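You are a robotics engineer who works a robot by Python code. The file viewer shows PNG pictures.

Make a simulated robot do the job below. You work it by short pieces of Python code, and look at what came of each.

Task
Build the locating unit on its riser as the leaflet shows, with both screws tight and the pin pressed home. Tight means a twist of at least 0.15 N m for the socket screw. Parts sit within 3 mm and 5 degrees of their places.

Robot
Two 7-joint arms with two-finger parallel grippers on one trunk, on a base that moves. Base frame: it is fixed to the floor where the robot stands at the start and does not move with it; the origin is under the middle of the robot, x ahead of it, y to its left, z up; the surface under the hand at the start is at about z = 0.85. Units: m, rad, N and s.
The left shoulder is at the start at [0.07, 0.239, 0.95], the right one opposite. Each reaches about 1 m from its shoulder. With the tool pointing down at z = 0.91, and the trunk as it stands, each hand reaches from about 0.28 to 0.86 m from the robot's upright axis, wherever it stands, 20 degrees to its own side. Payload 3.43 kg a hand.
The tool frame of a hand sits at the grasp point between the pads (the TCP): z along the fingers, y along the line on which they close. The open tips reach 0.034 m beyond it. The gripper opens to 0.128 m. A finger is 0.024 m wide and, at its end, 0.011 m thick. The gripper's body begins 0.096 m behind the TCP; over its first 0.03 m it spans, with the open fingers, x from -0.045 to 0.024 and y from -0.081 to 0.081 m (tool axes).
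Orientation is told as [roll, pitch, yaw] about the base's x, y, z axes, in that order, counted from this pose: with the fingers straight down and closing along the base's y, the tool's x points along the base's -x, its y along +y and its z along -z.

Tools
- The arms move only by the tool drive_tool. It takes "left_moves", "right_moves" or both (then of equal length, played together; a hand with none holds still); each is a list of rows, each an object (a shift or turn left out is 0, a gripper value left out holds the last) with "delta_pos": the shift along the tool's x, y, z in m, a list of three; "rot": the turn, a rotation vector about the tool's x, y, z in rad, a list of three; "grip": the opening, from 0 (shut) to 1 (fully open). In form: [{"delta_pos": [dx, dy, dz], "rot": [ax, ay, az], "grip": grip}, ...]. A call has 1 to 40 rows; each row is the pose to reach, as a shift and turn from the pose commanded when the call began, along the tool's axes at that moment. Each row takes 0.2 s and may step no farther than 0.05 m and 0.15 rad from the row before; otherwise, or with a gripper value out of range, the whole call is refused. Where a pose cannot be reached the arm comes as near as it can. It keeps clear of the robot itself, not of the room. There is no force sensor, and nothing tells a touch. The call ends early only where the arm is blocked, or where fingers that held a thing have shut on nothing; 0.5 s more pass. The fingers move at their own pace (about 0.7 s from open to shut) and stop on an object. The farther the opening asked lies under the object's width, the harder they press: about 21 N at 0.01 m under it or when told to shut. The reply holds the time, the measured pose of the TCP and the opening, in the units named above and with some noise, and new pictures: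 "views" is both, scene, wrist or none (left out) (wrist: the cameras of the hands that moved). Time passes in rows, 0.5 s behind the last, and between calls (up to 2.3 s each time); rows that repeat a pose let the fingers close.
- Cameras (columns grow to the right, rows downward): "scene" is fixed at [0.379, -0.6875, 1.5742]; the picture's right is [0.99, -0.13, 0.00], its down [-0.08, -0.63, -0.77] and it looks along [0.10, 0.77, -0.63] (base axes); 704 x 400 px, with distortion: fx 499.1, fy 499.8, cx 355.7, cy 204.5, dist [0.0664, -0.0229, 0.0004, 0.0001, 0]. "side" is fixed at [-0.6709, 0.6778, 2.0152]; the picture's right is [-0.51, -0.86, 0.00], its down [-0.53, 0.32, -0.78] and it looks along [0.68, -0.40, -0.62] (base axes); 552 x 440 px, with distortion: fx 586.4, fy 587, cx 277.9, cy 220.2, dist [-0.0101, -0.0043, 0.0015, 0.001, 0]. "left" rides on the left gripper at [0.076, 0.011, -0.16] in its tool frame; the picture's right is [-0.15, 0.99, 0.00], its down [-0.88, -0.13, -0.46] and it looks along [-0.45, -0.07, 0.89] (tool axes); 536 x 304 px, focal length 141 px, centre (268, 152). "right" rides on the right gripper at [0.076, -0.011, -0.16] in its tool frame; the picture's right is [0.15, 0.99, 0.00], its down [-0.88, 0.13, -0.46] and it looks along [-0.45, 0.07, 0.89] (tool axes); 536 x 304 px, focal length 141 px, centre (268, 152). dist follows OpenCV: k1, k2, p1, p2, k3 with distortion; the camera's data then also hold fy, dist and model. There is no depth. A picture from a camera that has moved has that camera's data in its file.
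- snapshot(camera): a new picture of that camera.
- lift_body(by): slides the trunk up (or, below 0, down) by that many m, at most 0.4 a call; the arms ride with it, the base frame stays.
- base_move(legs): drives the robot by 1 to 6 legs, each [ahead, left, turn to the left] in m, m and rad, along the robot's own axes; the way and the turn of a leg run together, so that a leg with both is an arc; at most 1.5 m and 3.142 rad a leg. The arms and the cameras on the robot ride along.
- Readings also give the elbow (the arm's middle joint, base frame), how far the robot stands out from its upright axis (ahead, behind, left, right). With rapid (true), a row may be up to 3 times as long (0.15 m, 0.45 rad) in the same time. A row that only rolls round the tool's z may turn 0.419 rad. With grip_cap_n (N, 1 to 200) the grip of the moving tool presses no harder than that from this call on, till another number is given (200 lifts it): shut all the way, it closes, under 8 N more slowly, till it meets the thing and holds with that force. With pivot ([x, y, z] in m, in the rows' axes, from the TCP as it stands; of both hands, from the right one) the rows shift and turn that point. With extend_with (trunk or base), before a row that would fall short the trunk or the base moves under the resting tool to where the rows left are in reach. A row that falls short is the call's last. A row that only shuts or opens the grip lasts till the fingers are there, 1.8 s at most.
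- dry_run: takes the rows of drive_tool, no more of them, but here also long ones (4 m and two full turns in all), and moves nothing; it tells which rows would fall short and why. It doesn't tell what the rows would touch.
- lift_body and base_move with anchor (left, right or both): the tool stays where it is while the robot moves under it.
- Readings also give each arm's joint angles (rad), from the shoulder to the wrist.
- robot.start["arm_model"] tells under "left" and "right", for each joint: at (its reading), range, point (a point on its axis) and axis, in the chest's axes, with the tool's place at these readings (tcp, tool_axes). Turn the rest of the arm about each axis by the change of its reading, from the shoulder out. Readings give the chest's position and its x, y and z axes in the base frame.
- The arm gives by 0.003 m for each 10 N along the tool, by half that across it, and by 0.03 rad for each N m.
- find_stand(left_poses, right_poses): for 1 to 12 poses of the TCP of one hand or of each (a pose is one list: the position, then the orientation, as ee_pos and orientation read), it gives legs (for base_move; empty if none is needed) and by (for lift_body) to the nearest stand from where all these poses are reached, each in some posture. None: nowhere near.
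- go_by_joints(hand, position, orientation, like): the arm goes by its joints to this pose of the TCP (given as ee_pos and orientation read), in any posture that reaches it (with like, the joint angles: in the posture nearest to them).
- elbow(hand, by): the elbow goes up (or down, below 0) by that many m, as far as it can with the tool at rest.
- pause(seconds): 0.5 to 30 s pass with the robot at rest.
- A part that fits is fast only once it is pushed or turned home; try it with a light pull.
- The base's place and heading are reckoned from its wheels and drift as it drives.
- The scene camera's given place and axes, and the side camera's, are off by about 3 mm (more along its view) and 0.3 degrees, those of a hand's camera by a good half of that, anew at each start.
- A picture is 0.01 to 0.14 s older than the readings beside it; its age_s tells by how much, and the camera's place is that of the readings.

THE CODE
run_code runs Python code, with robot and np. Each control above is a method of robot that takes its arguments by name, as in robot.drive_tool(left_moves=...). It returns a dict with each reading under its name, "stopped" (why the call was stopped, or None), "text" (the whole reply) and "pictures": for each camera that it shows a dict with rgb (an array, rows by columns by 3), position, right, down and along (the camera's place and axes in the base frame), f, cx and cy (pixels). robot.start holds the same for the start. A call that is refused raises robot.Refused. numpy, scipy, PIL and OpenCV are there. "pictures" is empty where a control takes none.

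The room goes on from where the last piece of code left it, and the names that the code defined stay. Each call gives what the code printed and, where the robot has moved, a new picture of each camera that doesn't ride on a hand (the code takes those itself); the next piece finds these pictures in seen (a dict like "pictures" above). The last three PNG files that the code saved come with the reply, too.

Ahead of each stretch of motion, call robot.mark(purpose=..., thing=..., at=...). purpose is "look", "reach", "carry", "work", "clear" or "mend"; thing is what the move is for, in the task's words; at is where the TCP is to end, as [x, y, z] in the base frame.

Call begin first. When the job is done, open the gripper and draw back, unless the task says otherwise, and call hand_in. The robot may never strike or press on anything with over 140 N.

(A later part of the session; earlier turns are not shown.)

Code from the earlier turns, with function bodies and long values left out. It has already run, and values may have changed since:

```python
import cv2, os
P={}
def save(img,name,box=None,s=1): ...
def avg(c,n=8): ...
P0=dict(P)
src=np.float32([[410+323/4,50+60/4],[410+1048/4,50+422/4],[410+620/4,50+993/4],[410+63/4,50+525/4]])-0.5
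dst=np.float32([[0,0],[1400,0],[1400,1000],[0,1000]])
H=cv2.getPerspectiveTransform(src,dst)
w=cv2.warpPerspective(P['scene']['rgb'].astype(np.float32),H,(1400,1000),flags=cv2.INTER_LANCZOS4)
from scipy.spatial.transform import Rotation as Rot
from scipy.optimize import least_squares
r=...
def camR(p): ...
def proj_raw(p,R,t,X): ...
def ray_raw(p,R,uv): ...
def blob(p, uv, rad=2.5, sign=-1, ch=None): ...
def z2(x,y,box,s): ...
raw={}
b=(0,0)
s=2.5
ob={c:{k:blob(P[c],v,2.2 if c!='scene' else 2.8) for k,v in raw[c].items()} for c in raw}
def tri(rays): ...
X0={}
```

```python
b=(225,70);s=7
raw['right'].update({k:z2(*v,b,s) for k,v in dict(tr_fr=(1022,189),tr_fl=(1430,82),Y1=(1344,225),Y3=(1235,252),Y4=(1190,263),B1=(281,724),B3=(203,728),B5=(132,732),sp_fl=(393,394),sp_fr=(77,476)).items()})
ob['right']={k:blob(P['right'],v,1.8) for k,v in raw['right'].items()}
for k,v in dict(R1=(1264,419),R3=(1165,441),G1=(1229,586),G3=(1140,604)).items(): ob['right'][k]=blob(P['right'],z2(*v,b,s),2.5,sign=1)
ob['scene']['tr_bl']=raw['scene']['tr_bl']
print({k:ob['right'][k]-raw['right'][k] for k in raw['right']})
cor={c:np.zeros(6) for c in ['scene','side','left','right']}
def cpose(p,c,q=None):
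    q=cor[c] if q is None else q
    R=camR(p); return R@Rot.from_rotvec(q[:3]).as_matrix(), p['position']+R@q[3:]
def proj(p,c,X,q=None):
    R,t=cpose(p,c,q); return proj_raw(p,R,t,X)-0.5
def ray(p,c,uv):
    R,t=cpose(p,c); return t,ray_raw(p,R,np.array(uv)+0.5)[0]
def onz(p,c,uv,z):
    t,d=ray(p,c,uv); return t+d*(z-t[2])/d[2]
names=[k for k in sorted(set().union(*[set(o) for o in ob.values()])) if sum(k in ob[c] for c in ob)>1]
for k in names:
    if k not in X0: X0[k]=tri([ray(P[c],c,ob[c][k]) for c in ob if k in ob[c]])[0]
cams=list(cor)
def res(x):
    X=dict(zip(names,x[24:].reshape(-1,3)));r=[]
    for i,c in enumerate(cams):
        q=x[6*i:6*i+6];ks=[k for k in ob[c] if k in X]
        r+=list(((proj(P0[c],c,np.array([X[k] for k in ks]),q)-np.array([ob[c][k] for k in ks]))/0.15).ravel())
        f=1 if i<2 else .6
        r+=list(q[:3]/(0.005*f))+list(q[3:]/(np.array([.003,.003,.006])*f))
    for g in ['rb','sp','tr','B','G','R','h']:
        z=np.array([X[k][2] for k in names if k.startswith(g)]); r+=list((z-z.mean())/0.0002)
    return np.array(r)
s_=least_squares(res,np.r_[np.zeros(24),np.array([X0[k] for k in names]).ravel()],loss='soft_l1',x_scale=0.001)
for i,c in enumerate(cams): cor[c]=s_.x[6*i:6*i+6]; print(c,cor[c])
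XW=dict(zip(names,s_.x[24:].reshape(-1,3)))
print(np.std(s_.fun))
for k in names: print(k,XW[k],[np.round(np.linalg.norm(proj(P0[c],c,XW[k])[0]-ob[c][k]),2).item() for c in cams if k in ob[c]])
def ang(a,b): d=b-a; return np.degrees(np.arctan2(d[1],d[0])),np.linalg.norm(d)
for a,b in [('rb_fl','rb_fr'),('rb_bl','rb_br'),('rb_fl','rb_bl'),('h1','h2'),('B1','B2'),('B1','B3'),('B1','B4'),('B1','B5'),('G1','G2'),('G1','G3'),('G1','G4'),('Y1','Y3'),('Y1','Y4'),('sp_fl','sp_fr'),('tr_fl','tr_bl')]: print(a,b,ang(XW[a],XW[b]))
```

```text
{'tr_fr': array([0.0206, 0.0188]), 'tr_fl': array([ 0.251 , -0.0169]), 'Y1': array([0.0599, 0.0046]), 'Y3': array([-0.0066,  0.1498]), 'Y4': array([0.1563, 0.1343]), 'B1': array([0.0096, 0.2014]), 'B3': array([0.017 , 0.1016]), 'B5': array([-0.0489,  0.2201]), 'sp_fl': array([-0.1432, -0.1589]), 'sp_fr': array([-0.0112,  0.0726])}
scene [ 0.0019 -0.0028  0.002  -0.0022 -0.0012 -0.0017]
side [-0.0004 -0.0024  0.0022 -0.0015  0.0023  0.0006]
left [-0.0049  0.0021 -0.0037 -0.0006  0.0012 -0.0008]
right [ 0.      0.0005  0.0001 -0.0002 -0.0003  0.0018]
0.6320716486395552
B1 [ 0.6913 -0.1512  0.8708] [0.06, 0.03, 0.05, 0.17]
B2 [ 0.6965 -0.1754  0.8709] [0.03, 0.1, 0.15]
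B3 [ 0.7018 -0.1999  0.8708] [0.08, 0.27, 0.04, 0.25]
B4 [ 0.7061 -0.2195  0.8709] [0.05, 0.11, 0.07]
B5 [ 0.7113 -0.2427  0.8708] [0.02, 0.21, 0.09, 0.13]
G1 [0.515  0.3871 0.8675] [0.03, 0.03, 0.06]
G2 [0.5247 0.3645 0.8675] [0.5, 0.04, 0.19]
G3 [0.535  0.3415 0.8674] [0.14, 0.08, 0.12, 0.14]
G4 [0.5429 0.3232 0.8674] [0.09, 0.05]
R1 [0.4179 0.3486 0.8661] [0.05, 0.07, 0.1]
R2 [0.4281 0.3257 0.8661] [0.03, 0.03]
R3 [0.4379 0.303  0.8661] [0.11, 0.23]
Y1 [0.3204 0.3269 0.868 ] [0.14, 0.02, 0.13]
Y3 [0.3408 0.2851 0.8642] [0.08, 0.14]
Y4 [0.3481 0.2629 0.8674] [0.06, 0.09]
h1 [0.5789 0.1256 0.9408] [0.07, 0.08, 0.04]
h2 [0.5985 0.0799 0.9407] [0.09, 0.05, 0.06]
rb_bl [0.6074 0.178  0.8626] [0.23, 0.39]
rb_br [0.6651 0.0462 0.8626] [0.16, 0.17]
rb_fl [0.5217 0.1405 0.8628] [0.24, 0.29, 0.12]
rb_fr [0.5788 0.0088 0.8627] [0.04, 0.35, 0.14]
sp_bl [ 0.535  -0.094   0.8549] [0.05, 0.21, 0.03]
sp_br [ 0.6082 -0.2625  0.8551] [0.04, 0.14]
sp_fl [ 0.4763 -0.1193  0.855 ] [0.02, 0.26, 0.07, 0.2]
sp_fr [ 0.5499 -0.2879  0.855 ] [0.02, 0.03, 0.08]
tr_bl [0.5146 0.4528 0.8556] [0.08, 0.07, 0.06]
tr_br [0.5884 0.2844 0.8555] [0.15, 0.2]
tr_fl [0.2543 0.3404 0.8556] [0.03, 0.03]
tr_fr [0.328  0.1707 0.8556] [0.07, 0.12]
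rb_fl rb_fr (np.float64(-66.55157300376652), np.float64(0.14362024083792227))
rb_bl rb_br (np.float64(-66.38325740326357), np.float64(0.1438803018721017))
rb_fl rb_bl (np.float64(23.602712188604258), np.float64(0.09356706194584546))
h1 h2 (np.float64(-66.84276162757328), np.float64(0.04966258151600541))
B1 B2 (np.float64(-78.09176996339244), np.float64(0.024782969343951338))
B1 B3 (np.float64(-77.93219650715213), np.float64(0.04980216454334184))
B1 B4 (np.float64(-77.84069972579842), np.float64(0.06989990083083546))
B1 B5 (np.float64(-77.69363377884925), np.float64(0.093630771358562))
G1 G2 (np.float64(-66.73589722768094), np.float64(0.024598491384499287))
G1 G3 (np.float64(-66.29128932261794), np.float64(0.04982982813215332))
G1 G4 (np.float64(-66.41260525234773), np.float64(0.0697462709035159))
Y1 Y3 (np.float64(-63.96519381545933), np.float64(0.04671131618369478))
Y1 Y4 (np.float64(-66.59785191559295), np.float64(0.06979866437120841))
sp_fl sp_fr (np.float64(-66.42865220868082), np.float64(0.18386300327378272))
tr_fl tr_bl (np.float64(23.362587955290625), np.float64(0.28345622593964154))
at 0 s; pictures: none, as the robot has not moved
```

```python
TH=np.radians(23.5)
eu=np.array([np.cos(TH),np.sin(TH),0]); ev=np.array([-np.sin(TH),np.cos(TH),0]); ez=np.array([0,0,1.])
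ea=-ev   # along the hole row (h1->pin)
def ortho(p,c,O,ar,ur,res=0.0002,e1=None,e2=None,grid=0.01,gain=1,gam=1):
    e1=ea if e1 is None else e1; e2=eu if e2 is None else e2
    a=np.arange(ar[0],ar[1],res);u=np.arange(ur[1],ur[0],-res)
    A,U=np.meshgrid(a,u);X=O+A.reshape(-1,1)*e1+U.reshape(-1,1)*e2
    uv=proj(p,c,X).reshape(*A.shape,2).astype(np.float32)
    im=cv2.remap(p['rgb'].astype(np.float32),uv[...,0],uv[...,1],cv2.INTER_CUBIC)
    im=(255*np.clip(im*gain/255,0,1)**gam).astype(np.uint8).copy()
    if grid:
        for x in np.arange(np.ceil(ar[0]/grid)*grid,ar[1],grid):
            for y in np.arange(np.ceil(ur[0]/grid)*grid,ur[1],grid):
                i,j=int(round((x-ar[0])/res)),int(round((ur[1]-y)/res))
                cv2.drawMarker(im,(i,j),(255,0,255),cv2.MARKER_CROSS,14 if abs(x)+abs(y)<1e-6 else 4,1)
    return im
ims=[ortho(P0[c],c,XW['Y1'],(-.03,.1),(-.05,.04)) for c in ['scene','side']]
ims2=[ortho(P0[c],c,XW['Y1'],(-.03,.1),(-.05,.04)) for c in ['left','right']]
save(np.vstack([np.hstack(ims),np.hstack(ims2)]),'a.png')
ims=[ortho(P0[c],c,XW['G1'],(-.03,.1),(-.05,.04)) for c in ['scene','side']]
ims2=[ortho(P0[c],c,XW['G1'],(-.03,.1),(-.05,.04)) for c in ['left','right']]
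save(np.vstack([np.hstack(ims),np.hstack(ims2)]),'b.png')
ims=[ortho(P0[c],c,XW['h1'],(-.03,.12),(-.04,.04)) for c in ['scene','side']]
ims2=[ortho(P0['left'],'left',XW['h1'],(-.03,.12),(-.04,.04)),ortho(P0['scene'],'scene',XW['B1'],(-.03,.12),(-.04,.04),e1=np.array([np.cos(np.radians(-77.8)),np.sin(np.radians(-77.8)),0]),e2=np.array([np.cos(np.radians(12.2)),np.sin(np.radians(12.2)),0]))]
save(np.vstack([np.hstack(ims),np.hstack(ims2)]),'c.png')
def T(**kw):
    X,e=tri([ray(P0[c],c,v) for c,v in kw.items()]); return X,np.round(np.array(e)*1000,2)
sc=lambda x,y:z2(x,y,(350,170),5); sd=lambda x,y:z2(x,y,(70,160),5); l1=lambda x,y:z2(x,y,(190,0),7); l2=lambda x,y:z2(x,y,(100,70),10); sc2=lambda x,y:z2(x,y,(250,120),8); rr=lambda x,y:z2(x,y,(225,70),7)
print('dowel1 top',T(scene=sc(302,98),side=sd(802,261)))
print('dowel2 top',T(scene=sc(368,158),side=sd(850,227)))
print('screw1 top',T(scene=sc(229,663),side=sd(1198,286),left=l2(492,338)))
print('screw2 top',T(scene=sc(331,783),side=sd(1249,237),left=l2(355,453)))
print('pin top',T(scene=sc(465,876),side=sd(1305,147),left=l2(119,603)))
print('rail R front top',T(scene=sc2(247,622),right=rr(1149,188)))
print('rail L front top',T(scene=sc2(165,518),right=rr(1279,155)))
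print('leaflet',onz(P0['scene'],'scene',z2(63,525,(410,50),4),.852),onz(P0['scene'],'scene',z2(620,993,(410,50),4),.852),T(scene=z2(323,60,(410,50),4),side=(129,151)),T(scene=z2(1048,422,(410,50),4),side=(223,98)))
```

```text
dowel1 top (array([0.589 , 0.1035, 0.955 ]), array([0.39, 0.39]))
dowel2 top (array([0.6065, 0.0627, 0.9537]), array([0.94, 0.94]))
screw1 top (array([ 0.5159, -0.1308,  0.8918]), array([0.86, 0.64, 0.36]))
screw2 top (array([ 0.5398, -0.1853,  0.8928]), array([0.6 , 0.27, 0.58]))
pin top (array([ 0.5664, -0.2455,  0.9231]), array([0.72, 1.26, 0.88]))
rail R front top (array([0.3188, 0.2208, 0.8703]), array([0.51, 0.51]))
rail L front top (array([0.2957, 0.2752, 0.8692]), array([0.23, 0.23]))
leaflet [0.6686 0.2631 0.852 ] [ 0.8363 -0.1261  0.852 ] (array([0.8018, 0.3129, 1.1178]), array([0.58, 0.58])) (array([ 0.9666, -0.0717,  1.1175]), array([0.92, 0.92]))
at 0 s; pictures: a.png, b.png, c.png
```

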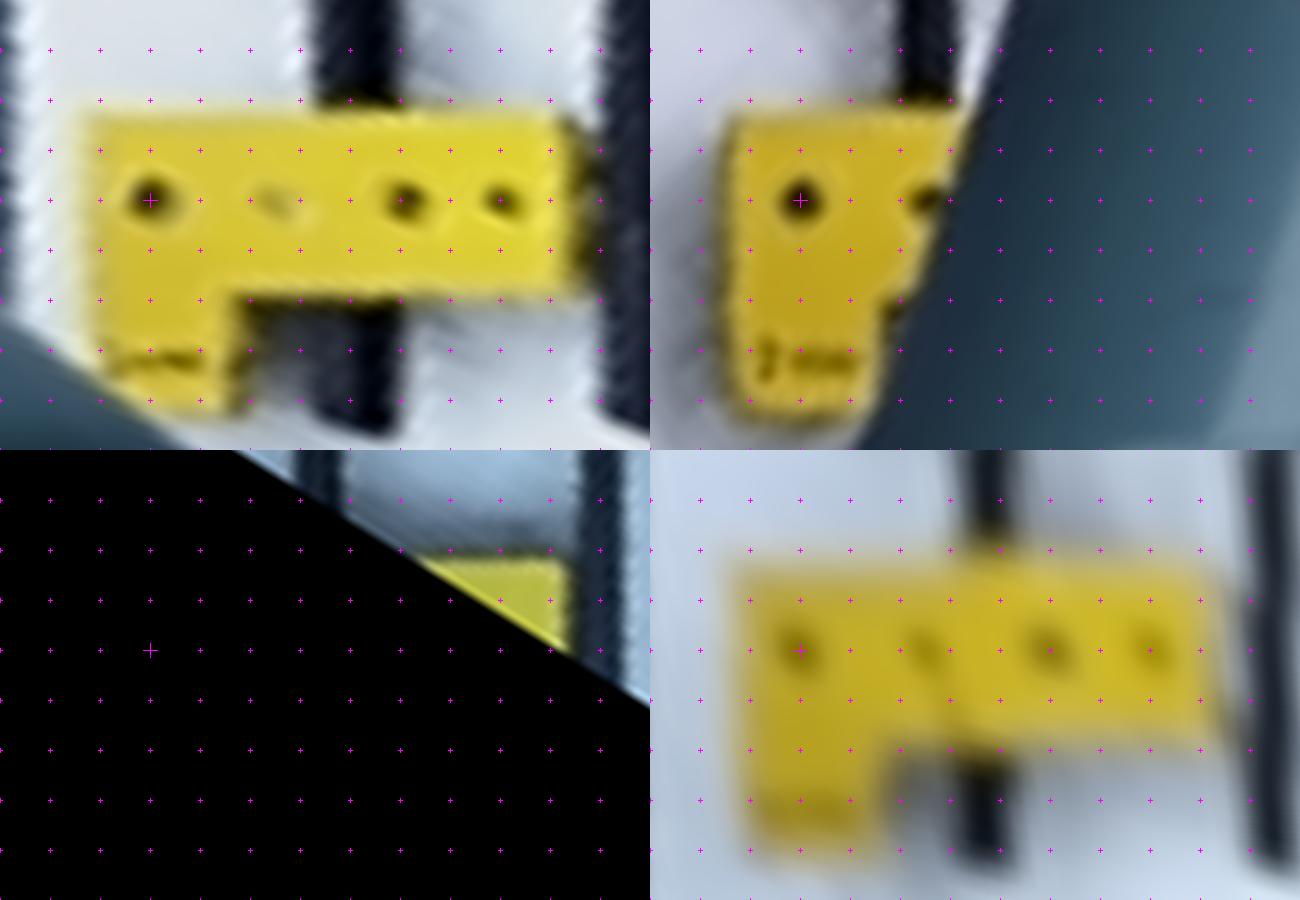

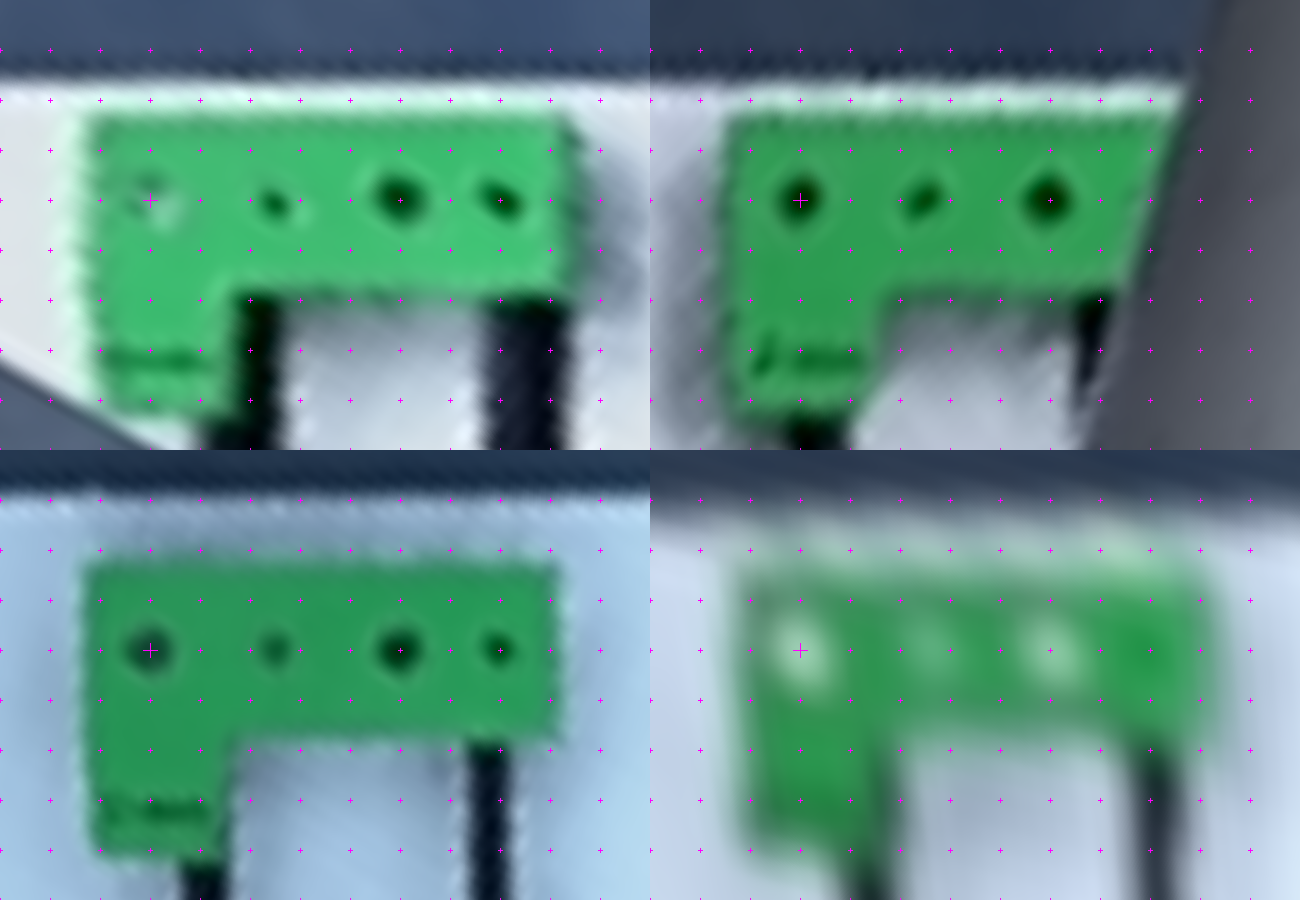

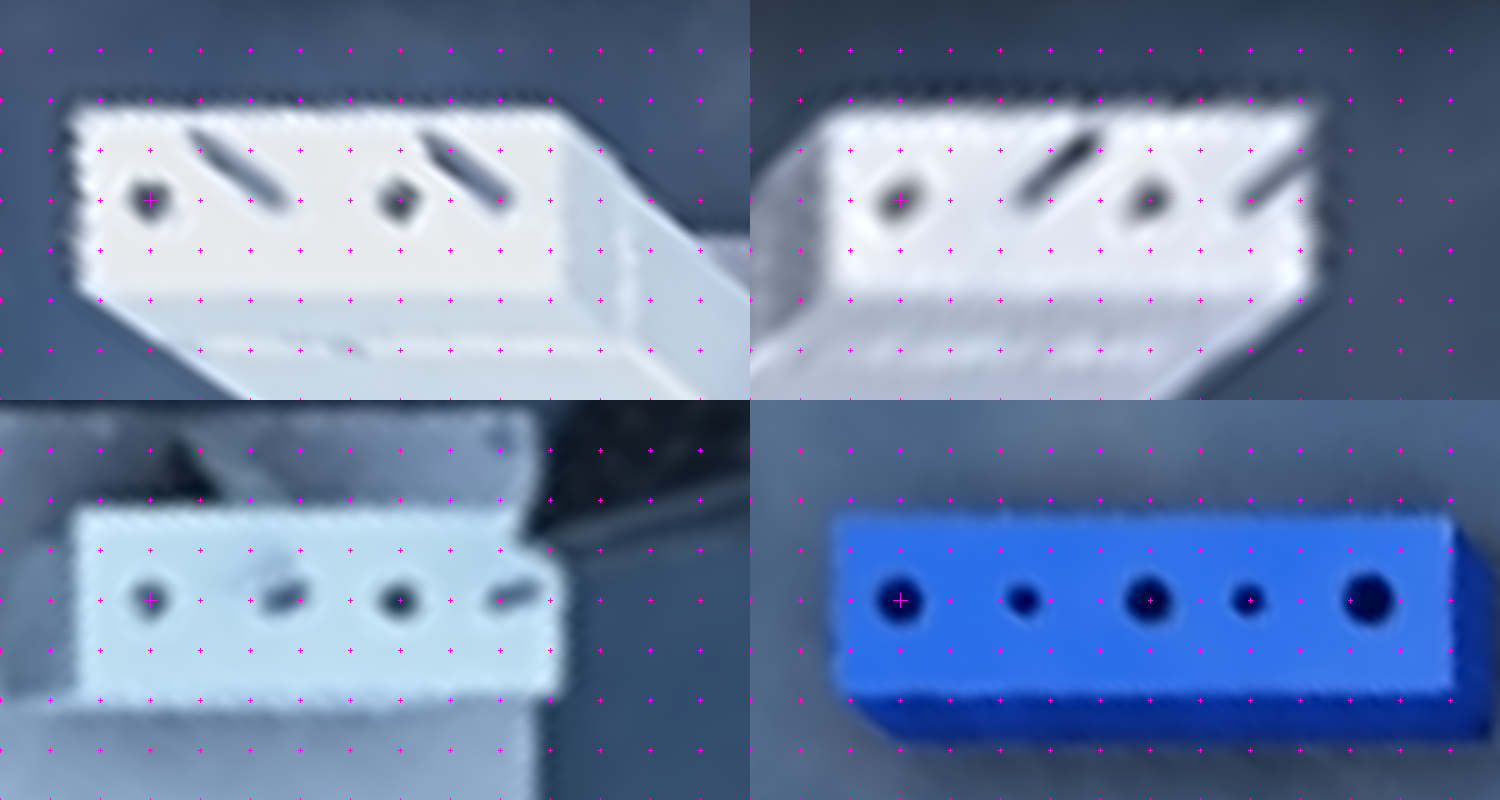

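```python
R0=np.diag([-1.,1,-1])
def Rof(rpy): return Rot.from_euler('xyz',rpy).as_matrix()@R0
def rpyof(R): return Rot.from_matrix(R@R0.T).as_euler('xyz')
def Ryaw(d): return Rof([0,0,np.radians(d)])
cmd={h:[np.array(robot.start[h+'_ee_pos'],float),Rof([0,0,0]),1.0] for h in ['left','right']}
def seg(p0,Ra,g0,p1,Rb,g1,n=None,v=0.04,w=0.13,ease=True):
    rv=Rot.from_matrix(Ra.T@Rb).as_rotvec()
    k=1.3 if ease else 1
    if n is None: n=int(max(1,np.ceil(k*np.linalg.norm(p1-p0)/v),np.ceil(k*np.linalg.norm(rv)/w)))
    out=[]
    for i in range(1,n+1):
        t=i/n
        if ease: t=0.5*t+0.5*(3*t*t-2*t**3)
        out.append((p0+(p1-p0)*t,Ra@Rot.from_rotvec(rv*t).as_matrix(),g0+(g1-g0)*t))
    return out
def rows(h,poses):
    p,R,g=cmd[h]
    return [dict(delta_pos=(R.T@(q-p)).tolist(),rot=Rot.from_matrix(R.T@Q).as_rotvec().tolist(),grip=float(np.clip(gg,0,1))) for q,Q,gg in poses]
LOG=[]
def play(h,poses,quiet=False,**kw):
    global last
    r=robot.drive_tool(**{h+'_moves':rows(h,poses)},views='wrist',**kw)
    cmd[h]=[poses[-1][0].copy(),poses[-1][1].copy(),poses[-1][2]]
    last=r; pc=r['pictures'][h]
    LOG.append(dict(h=h,cmd=list(cmd[h]),ee=np.array(r[h+'_ee_pos']),rpy=np.array(r[h+'_orientation']),cp=pc['position'],cR=camR(pc),q=r[h+'_joint angles'],w=r[h+'_grip_width']))
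    if r['stopped']: print('STOPPED',r['text'])
    if not quiet: print('cmd',cmd[h][0],rpyof(cmd[h][1]),'| ee',r[h+'_ee_pos'],r[h+'_orientation'],'w',r[h+'_grip_width'],'q',r[h+'_joint angles'],'t',r['clock'])
    return r
def dry(h,poses):
    r=robot.dry_run(**{h+'_moves':rows(h,poses)}); print(r['text']); return r
gY=XW['Y1']+0.056*ea
RL=Ryaw(113.5)
pz=lambda p,z:np.array([p[0],p[1],z])
path=seg(*cmd['left'],pz(gY,0.93),RL,0.47)
print(len(path))
r=dry('left',path+[(pz(gY,0.896),RL,.47),(pz(gY,1.01),RL,.47),(pz(XW['h2'],1.01),RL,.47),(pz(XW['h2'],.975),RL,.47),(pz(XW['B3'],1.0),Ryaw(102),.47),(pz(XW['B3'],.89),Ryaw(102),.47),(np.array([.566,-.245,.92]),RL,.47)])
print(r.keys())
save(P0['scene'],'a.png',(290,60,440,240),6)
save(P0['left']['rgb']*2,'b.png',(150,110,400,200),6)
```

```text
20
left hand would fall short: row 25, 26, 27 (row 25: the arm is stretched; short by 0.072 m and 0.052 rad; another posture of the arm reaches the last pose; with extend_with the robot looks for a place from which the rows are in reach)
dict_keys(['stopped', 'text', 'left hand would fall short', 'pictures'])
at 0 s; pictures: scene, side, a.png, b.png
```

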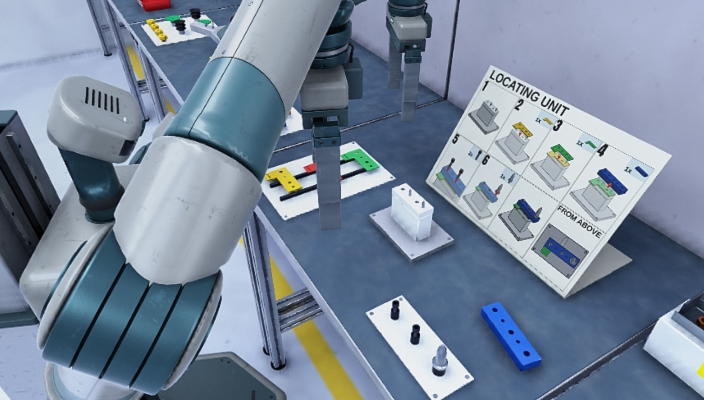

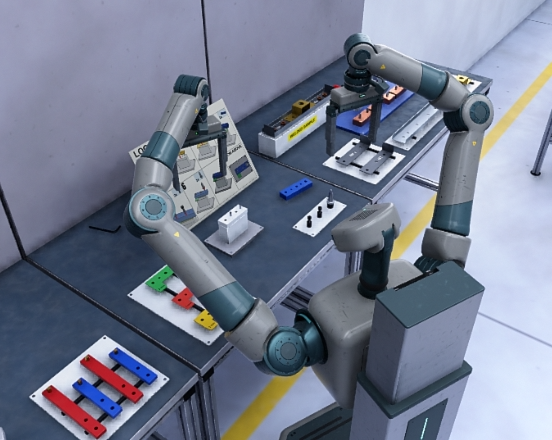

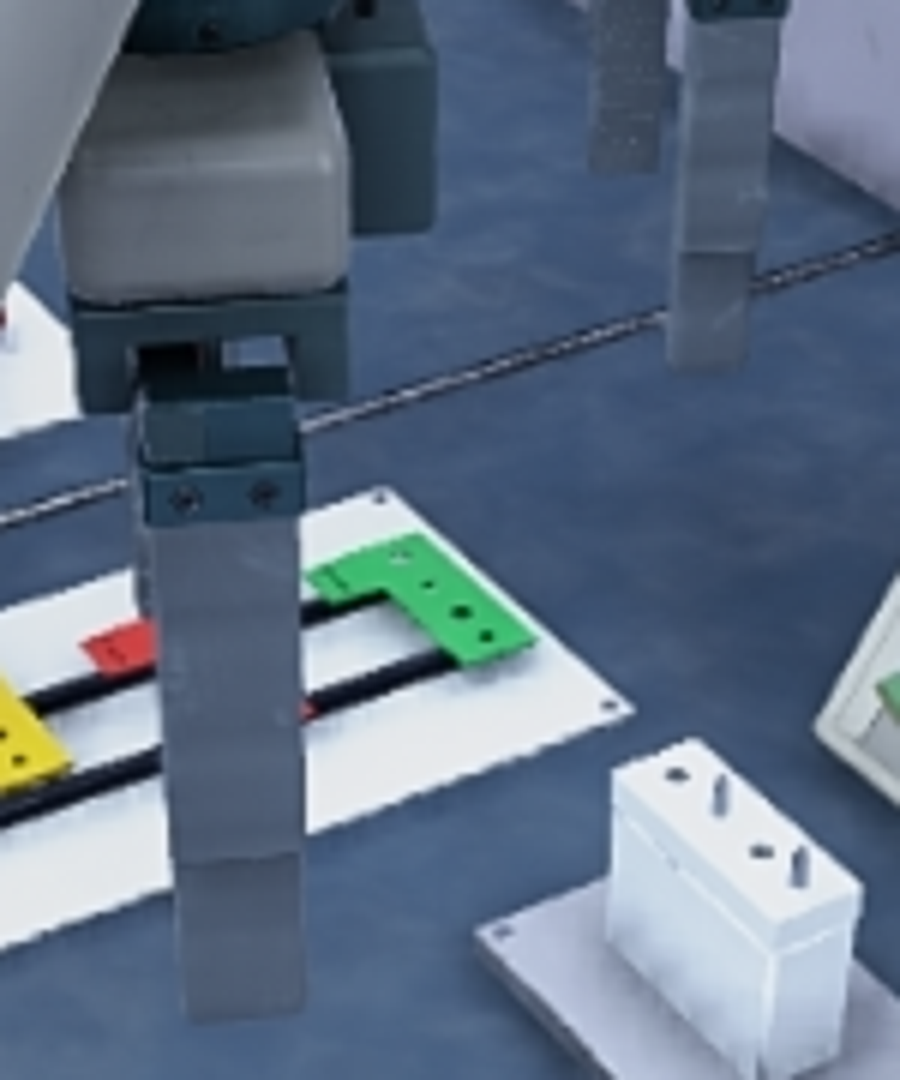

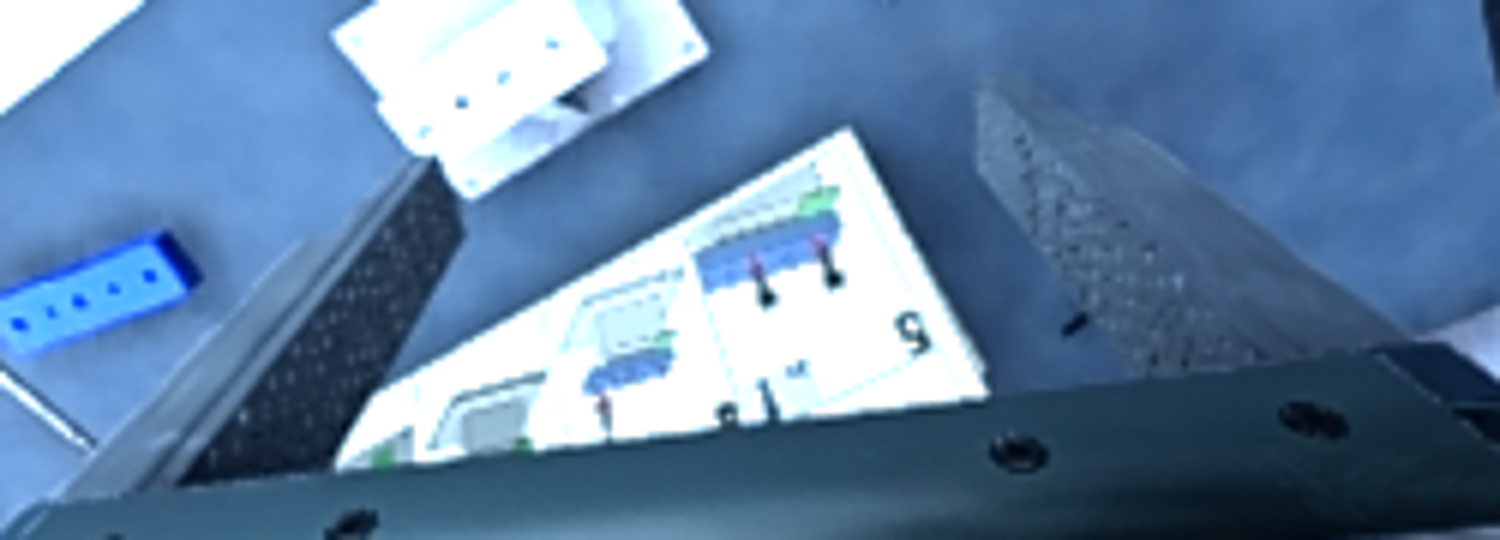

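```python
robot.mark(purpose='reach',thing='yellow shim',at=pz(gY,0.897).tolist())
path=seg(*cmd['left'],pz(gY,0.925),RL,0.47)
# keep height until clear of the riser
p0=cmd['left'][0];p1=pz(gY,0.925);pp=[]
for q,Q,g in path:
    t=np.linalg.norm(q[:2]-p0[:2])/np.linalg.norm(p1[:2]-p0[:2])
    s=1-(1-t)**1.3
    pp.append((np.r_[p0[:2]+(p1[:2]-p0[:2])*s,p0[2]+(p1[2]-p0[2])*t**1.2] if t<0.9999 else p1,Q,g))
r=play('left',pp); print(r['text'])
def look(cs,n=8):
    return {c:avg(c,n) for c in cs}
V1=look(['left','scene','side','right'])
print(V1['left']['position'],r['pictures']['left']['position'],V1['right']['position'])
save(V1['left'],'a.png',None,2.5)
```

```text
cmd [0.3427 0.2756 0.925 ] [0.     0.     1.9809] | ee [0.3418, 0.275, 0.9252] [-0.001, -0.003, 1.98] w 0.0598 q [2.609, 1.011, -2.026, 2.41, -0.895, 1.522, 0.093] t 5.2
clock: 5.2
left_ee_pos: [0.3418, 0.275, 0.9252]
left_orientation: [-0.001, -0.003, 1.98]
left_grip_width: 0.0598
left_joint angles: [2.609, 1.011, -2.026, 2.41, -0.895, 1.522, 0.093]
left_elbow: [0.2104, 0.5842, 1.16]
right_ee_pos: [0.4039, -0.1797, 1.2212]
right_orientation: [0.0, 0.004, -0.002]
right_grip_width: 0.1283
right_joint angles: [2.679, 0.539, -1.758, 1.492, -0.62, 2.011, -2.054]
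right_elbow: [0.2472, -0.4294, 1.2902]
left joints allow a turn about the tool's z of: [3.316, -3.142]
trunk travel left (down, up): [-0.43, 0.51]
robot x, y, heading: [-0.0029, -0.0002, 0.001]
stands out: [0.459, 0.299, 0.665, 0.511]
chest position: [0.0038, 0.0012, 0.9495]
chest axes: [[1.0, 0.0, -0.0026], [0.0, 1.0, -0.0006], [0.0026, 0.0006, 1.0]]
[0.3618 0.2027 1.0846] [0.3618 0.2027 1.0846] [ 0.3274 -0.1908  1.3796]
at 5 s; pictures: scene, side, a.png
```

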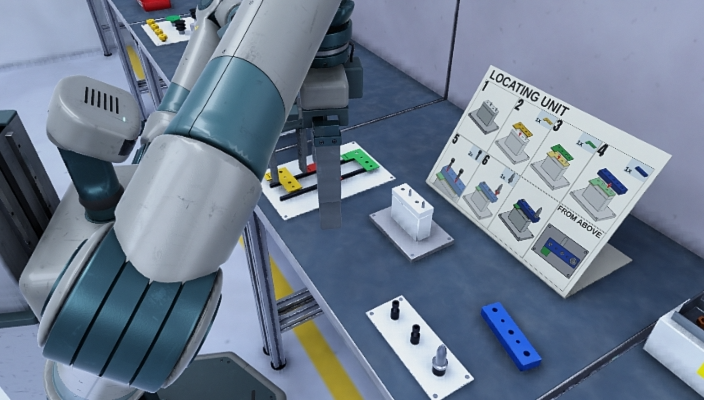

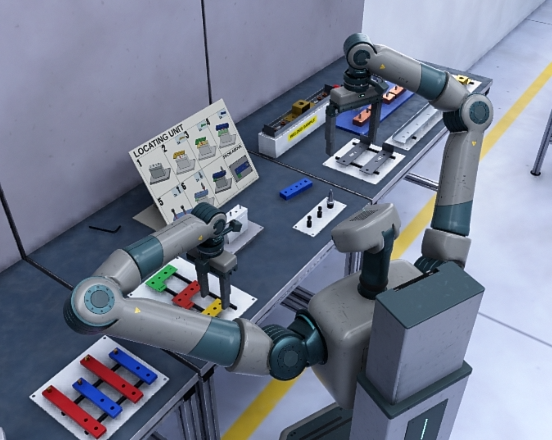

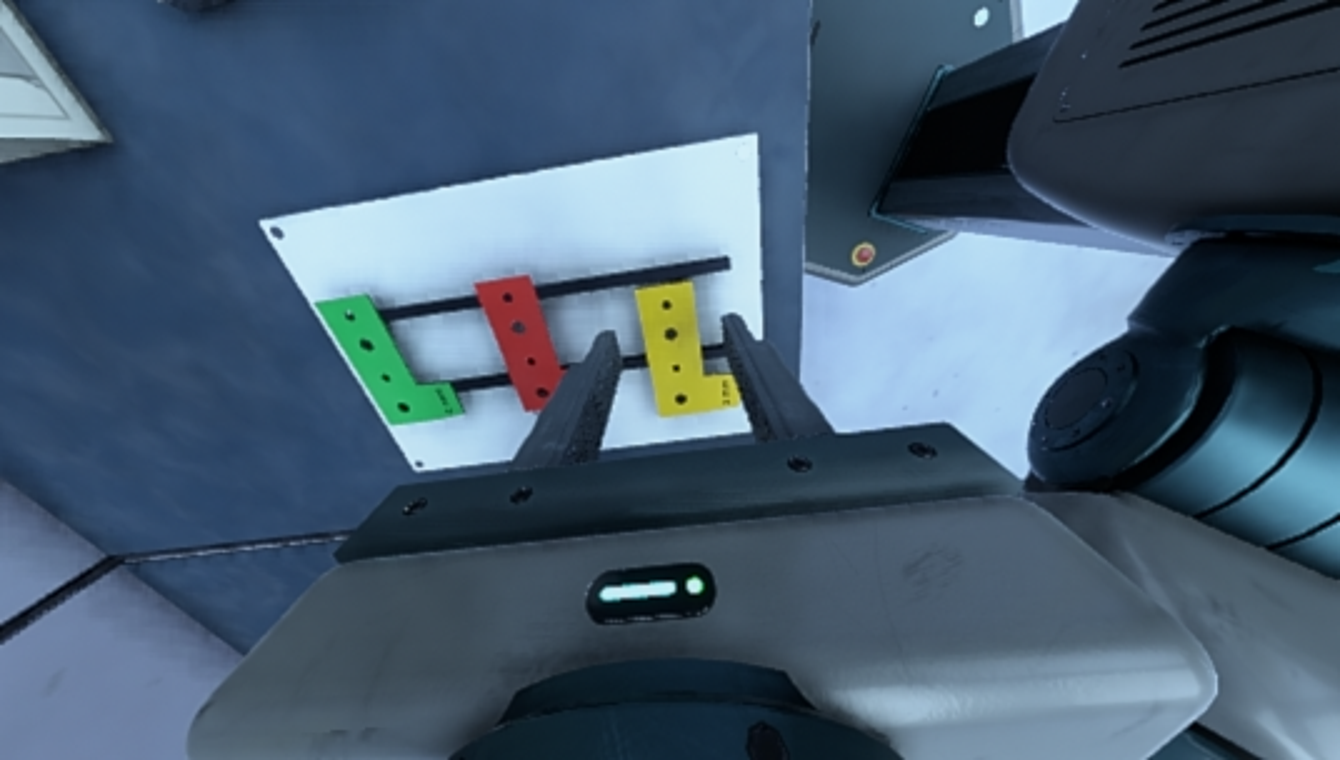

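```python
def disc(p,c,X,r,e=None,sign=-1,ch=None,margin=1.6,show=False):
    # fit a blurred horizontal disc of radius ~r near world point X; returns pixel of its centre, fitted radius
    g=p['rgb'].mean(2) if ch is None else (p['rgb']@np.array(ch,float))
    uv=proj(p,c,X)[0]
    J=np.stack([(proj(p,c,X+d*1e-3)[0]-uv)/1e-3 for d in np.eye(3)[:2]],1); Ji=np.linalg.inv(J)
    if e is not None: uv=np.array(e,float)
    rr_=r
    for it in range(3):
        n=int(np.abs(J).sum(1).max()*r+margin+3)
        ys,xs=np.mgrid[int(uv[1])-n:int(uv[1])+n+1,int(uv[0])-n:int(uv[0])+n+1]
        xs=xs.ravel();ys=ys.ravel()
        def sd_(u,v,rad,xs,ys):
            w=np.stack([xs-u,ys-v],1)@Ji.T; nr=np.linalg.norm(w,axis=1)+1e-9
            gr=np.linalg.norm((w/nr[:,None])@Ji,axis=1)+1e-9
            return (nr-rad)/gr
        m=(sd_(uv[0],uv[1],r,xs,ys)<margin+(1 if it==0 else 0))&(xs>=0)&(ys>=0)&(xs<g.shape[1])&(ys<g.shape[0])
        xs=xs[m];ys=ys[m];z=g[ys,xs]
        f=lambda q:q[4]+q[5]/(1+np.exp(np.clip(sd_(q[0],q[1],q[2]*r,xs,ys)/q[3],-30,30)))-z
        s=least_squares(f,[uv[0],uv[1],1,.4,np.percentile(z,80 if sign<0 else 20),sign*np.ptp(z)*.8],loss='soft_l1',f_scale=8,bounds=([uv[0]-3,uv[1]-3,.5,.15,-500,-900],[uv[0]+3,uv[1]+3,1.5,1.2,900,900]))
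        uv=s.x[:2]
    return uv,s.x[2]*r
def overlay(p,c,pts,box,s=6,gain=1,gam=1,lines=(),uvs=()):
    im=cv2.resize(p['rgb'][box[1]:box[3],box[0]:box[2]].astype(np.float32),None,fx=s,fy=s,interpolation=cv2.INTER_CUBIC)
    im=(255*np.clip(im*gain/255,0,1)**gam).astype(np.uint8).copy()
    tr=lambda uv:((np.array(uv)-box[:2]+0.5)*s-0.5)
    if len(pts):
        for uv in proj(p,c,np.array(pts)): cv2.drawMarker(im,tuple(np.round(tr(uv)).astype(int).tolist()),(255,0,255),cv2.MARKER_CROSS,9,1)
    for uv in uvs: cv2.drawMarker(im,tuple(np.round(tr(uv)).astype(int).tolist()),(0,255,0),cv2.MARKER_TILTED_CROSS,7,1)
    for L in lines:
        cv2.polylines(im,[np.round(tr(proj(p,c,np.array(L)))*16).astype(np.int32)],False,(255,60,60),1,cv2.LINE_AA,4)
    return im
XW['Y2']=XW['Y1']+.025*ea; XW['Y3']=XW['Y1']+.05*ea
o1={}
for k in ['Y1','Y2','Y3','Y4','G1','G2','G3','G4','R1','R2','R3','tr_br','tr_bl']:
    uv,rad=disc(V1['left'],'left',XW[k],.0045 if k[1] in '13' else .0033,ch=[1,0,0] if k[0] in 'RY' else [0,1,0]); o1[k]=uv
    print(k,uv-proj(V1['left'],'left',XW[k])[0],round(rad*2000,2),(onz(V1['left'],'left',uv,XW[k][2])-XW[k])*1000)
print('right shift',[ (blob(V1['right'],ob['right'][k],1.8)-ob['right'][k], proj(V1['right'],'right',XW[k])[0]-proj(P0['right'],'right',XW[k])[0]) for k in ['B1','B3','B5','sp_fl','sp_fr']])
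def fingers(p,R,w,z=.034):
    return [[p+R@np.array([x,sg*y,zz]) for x,y,zz in [(-.012,w/2,0),(-.012,w/2,z),(.012,w/2,z),(.012,w/2,0),(.012,w/2,z),(.012,w/2+.011,z)]] for sg in (-1,1)]
L=LOG[-1]
save(overlay(V1['left'],'left',[XW[k] for k in o1],(200,95,340,190),10,gam=.7,lines=fingers(L['ee'],Rof(L['rpy']),L['w']),uvs=o1.values()),'a.png')
save(overlay(V1['side'],'side',[XW[k] for k in XW],(140,250,260,335),10,gam=.7,lines=fingers(L['ee'],Rof(L['rpy']),L['w'])),'b.png')
save(V1['side'],'c.png',(120,90,270,240),8)
```

```text
Y1 [-0.321 -0.43 ] 7.67 [ 0.8049 -0.7123  0.    ]
Y2 [-0.2809 -0.381 ] 4.39 [ 0.6615 -0.5726  0.    ]
Y3 [-0.3221 -0.4591] 7.8 [ 0.7176 -0.6277  0.    ]
Y4 [-0.3452 -0.1464] 5.2 [ 0.5857 -0.0839  0.    ]
G1 [ 0.1362 -0.1777] 7.25 [-0.2703 -0.4696  0.    ]
G2 [-0.081  -0.1783] 4.95 [ 0.102  -0.3358  0.    ]
G3 [ 0.0583 -0.0838] 7.84 [-0.1125 -0.1858  0.    ]
G4 [0.1006 0.1775] 5.18 [-0.1132  0.2734  0.    ]
R1 [-0.0992 -0.0973] 8.25 [ 0.1923 -0.1561  0.    ]
R2 [-0.0292 -0.0746] 4.5 [ 0.0604 -0.1294  0.    ]
R3 [-0.2454 -0.0188] 7.84 [0.3901 0.0726 0.    ]
tr_br [0.4693 0.3795] 7.04 [-0.5612  0.3999  0.    ]
tr_bl [-0.0359 -0.0715] 6.01 [ 0.0622 -0.1849  0.    ]
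right shift [(array([-0.1476, -0.0895]), array([-0.2349,  0.2944])), (array([-0.5253,  0.056 ]), array([-0.2394,  0.2751])), (array([-0.0048,  0.0849]), array([-0.2419,  0.2583])), (array([-0.0296, -0.0562]), array([-0.2109,  0.3136])), (array([-0.0157, -0.0317]), array([-0.2091,  0.2443]))]
at 5 s; pictures: a.png, b.png, c.png
```

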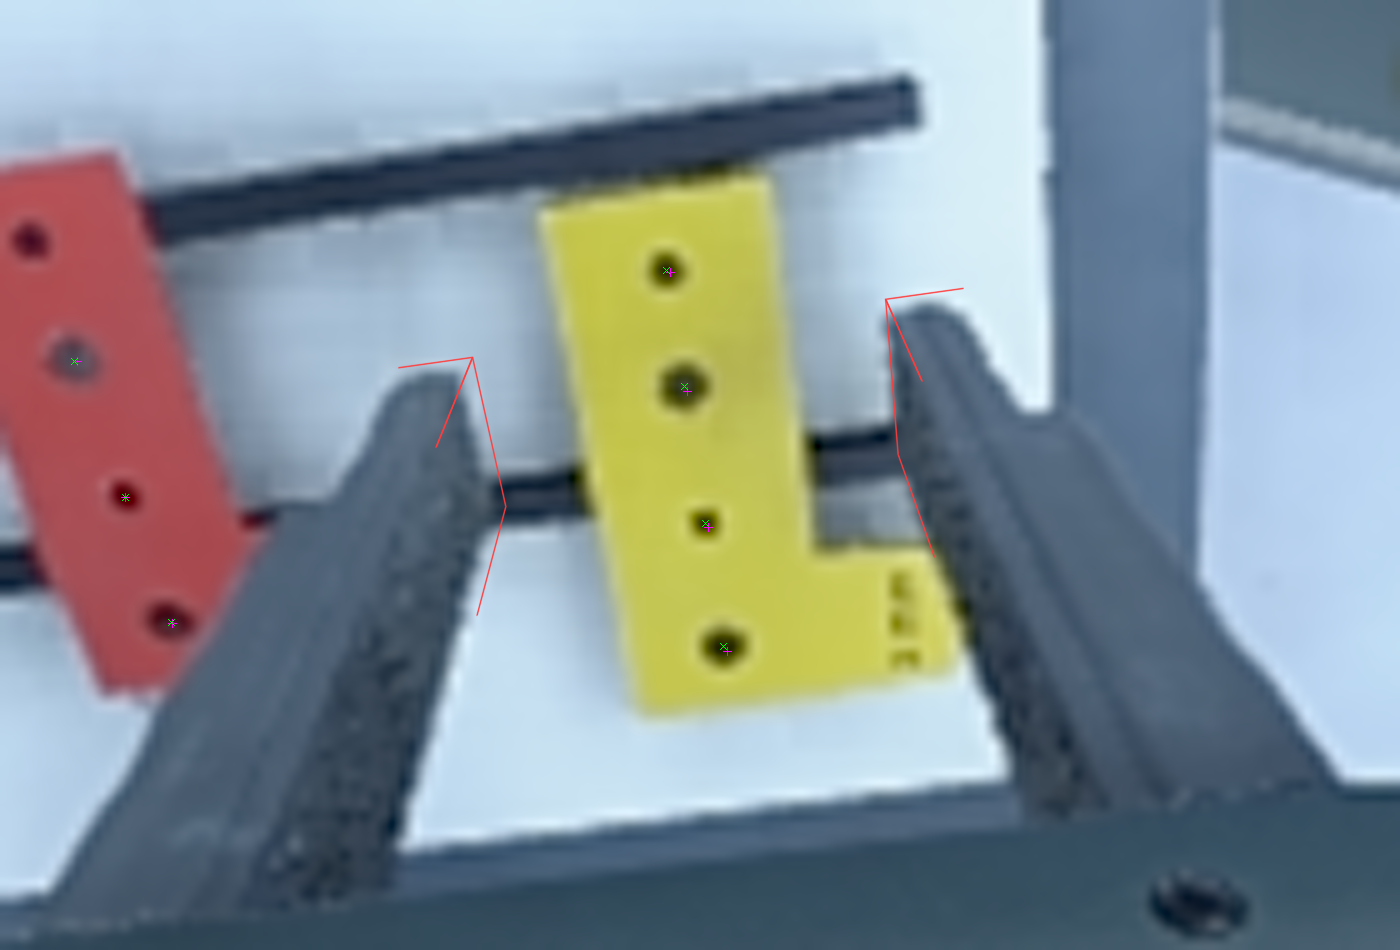

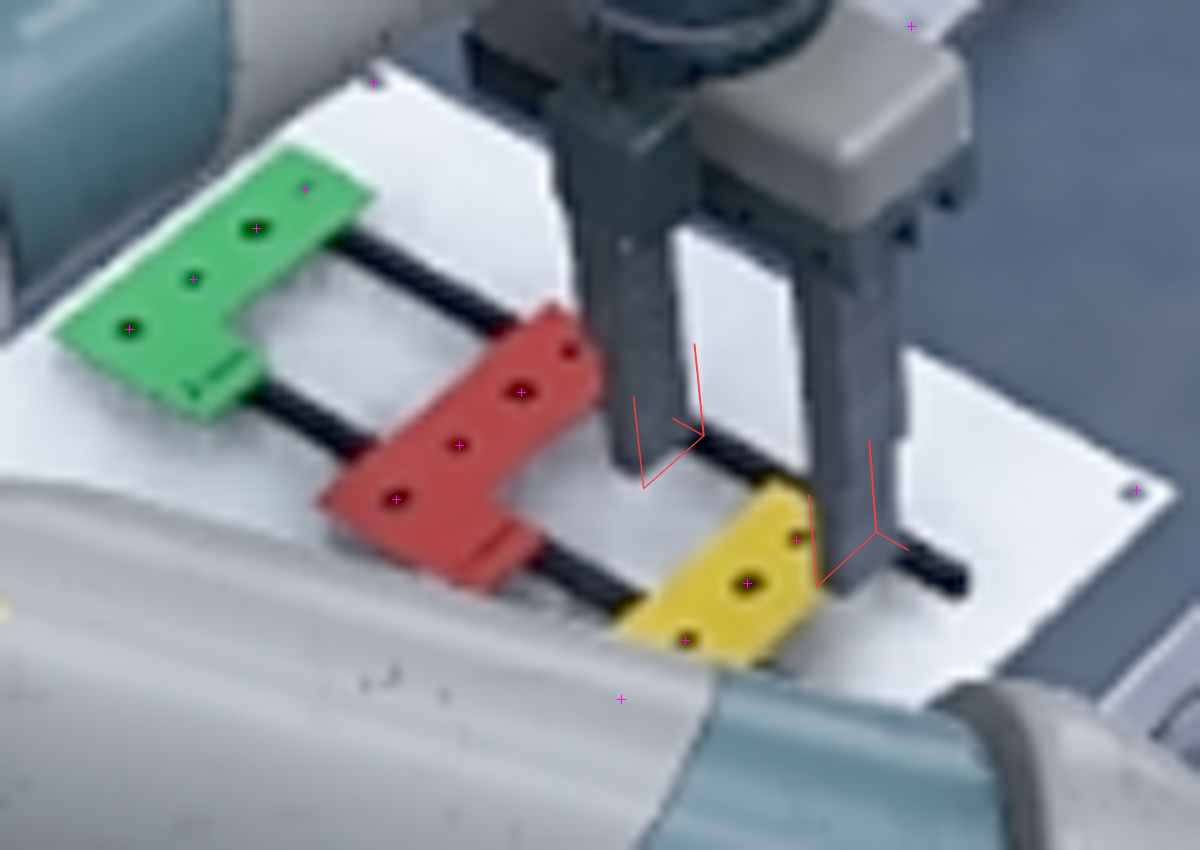

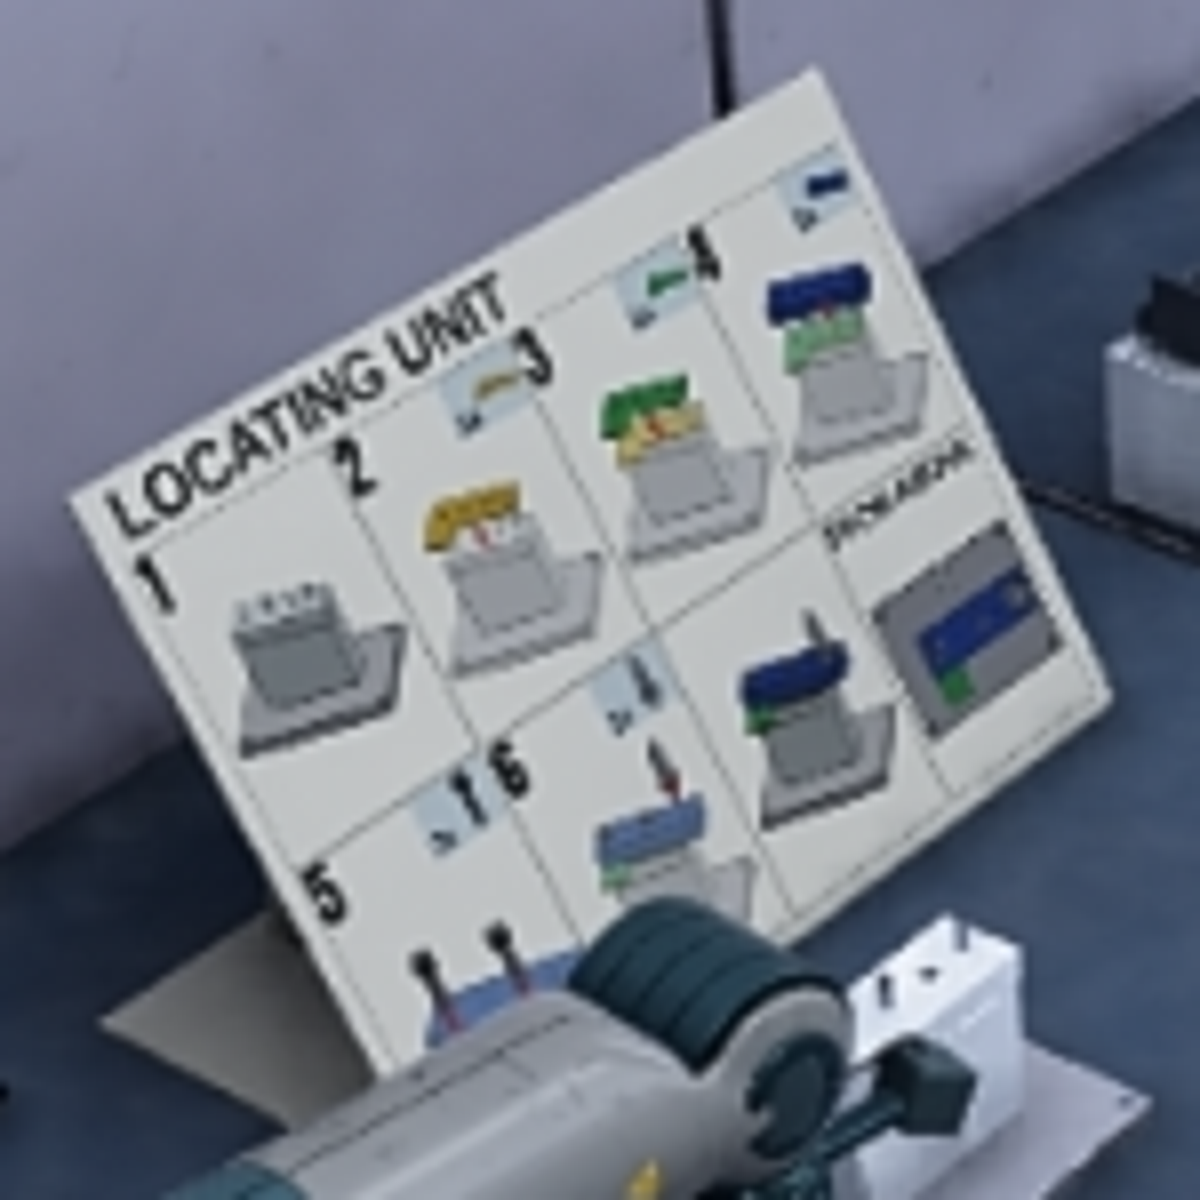

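```python
g=pz(gY+0.0003*eu+0.001*ea,0.8945)
path=seg(*cmd['left'],g,RL,0.40,n=4)+[(g,RL,0.30),(g,RL,0.19)]
r=play('left',path)
V2=look(['left','scene','side'])
L=LOG[-1]
save(overlay(V2['left'],'left',[XW[k] for k in o1],(200,85,340,190),9,gam=.7,lines=fingers(L['ee'],Rof(L['rpy']),L['w'])),'a.png')
save(overlay(V2['scene'],'scene',[XW[k] for k in XW],(250,135,330,215),10,gam=.7,lines=fingers(L['ee'],Rof(L['rpy']),L['w'])),'b.png')
```

```text
cmd [0.3434 0.2748 0.8945] [0.     0.     1.9809] | ee [0.3432, 0.2759, 0.8952] [0.002, -0.001, 1.979] w 0.0358 q [2.55, 1.021, -2.042, 2.459, -0.967, 1.473, 0.126] t 7.0
at 7 s; pictures: scene, side, a.png, b.png
```

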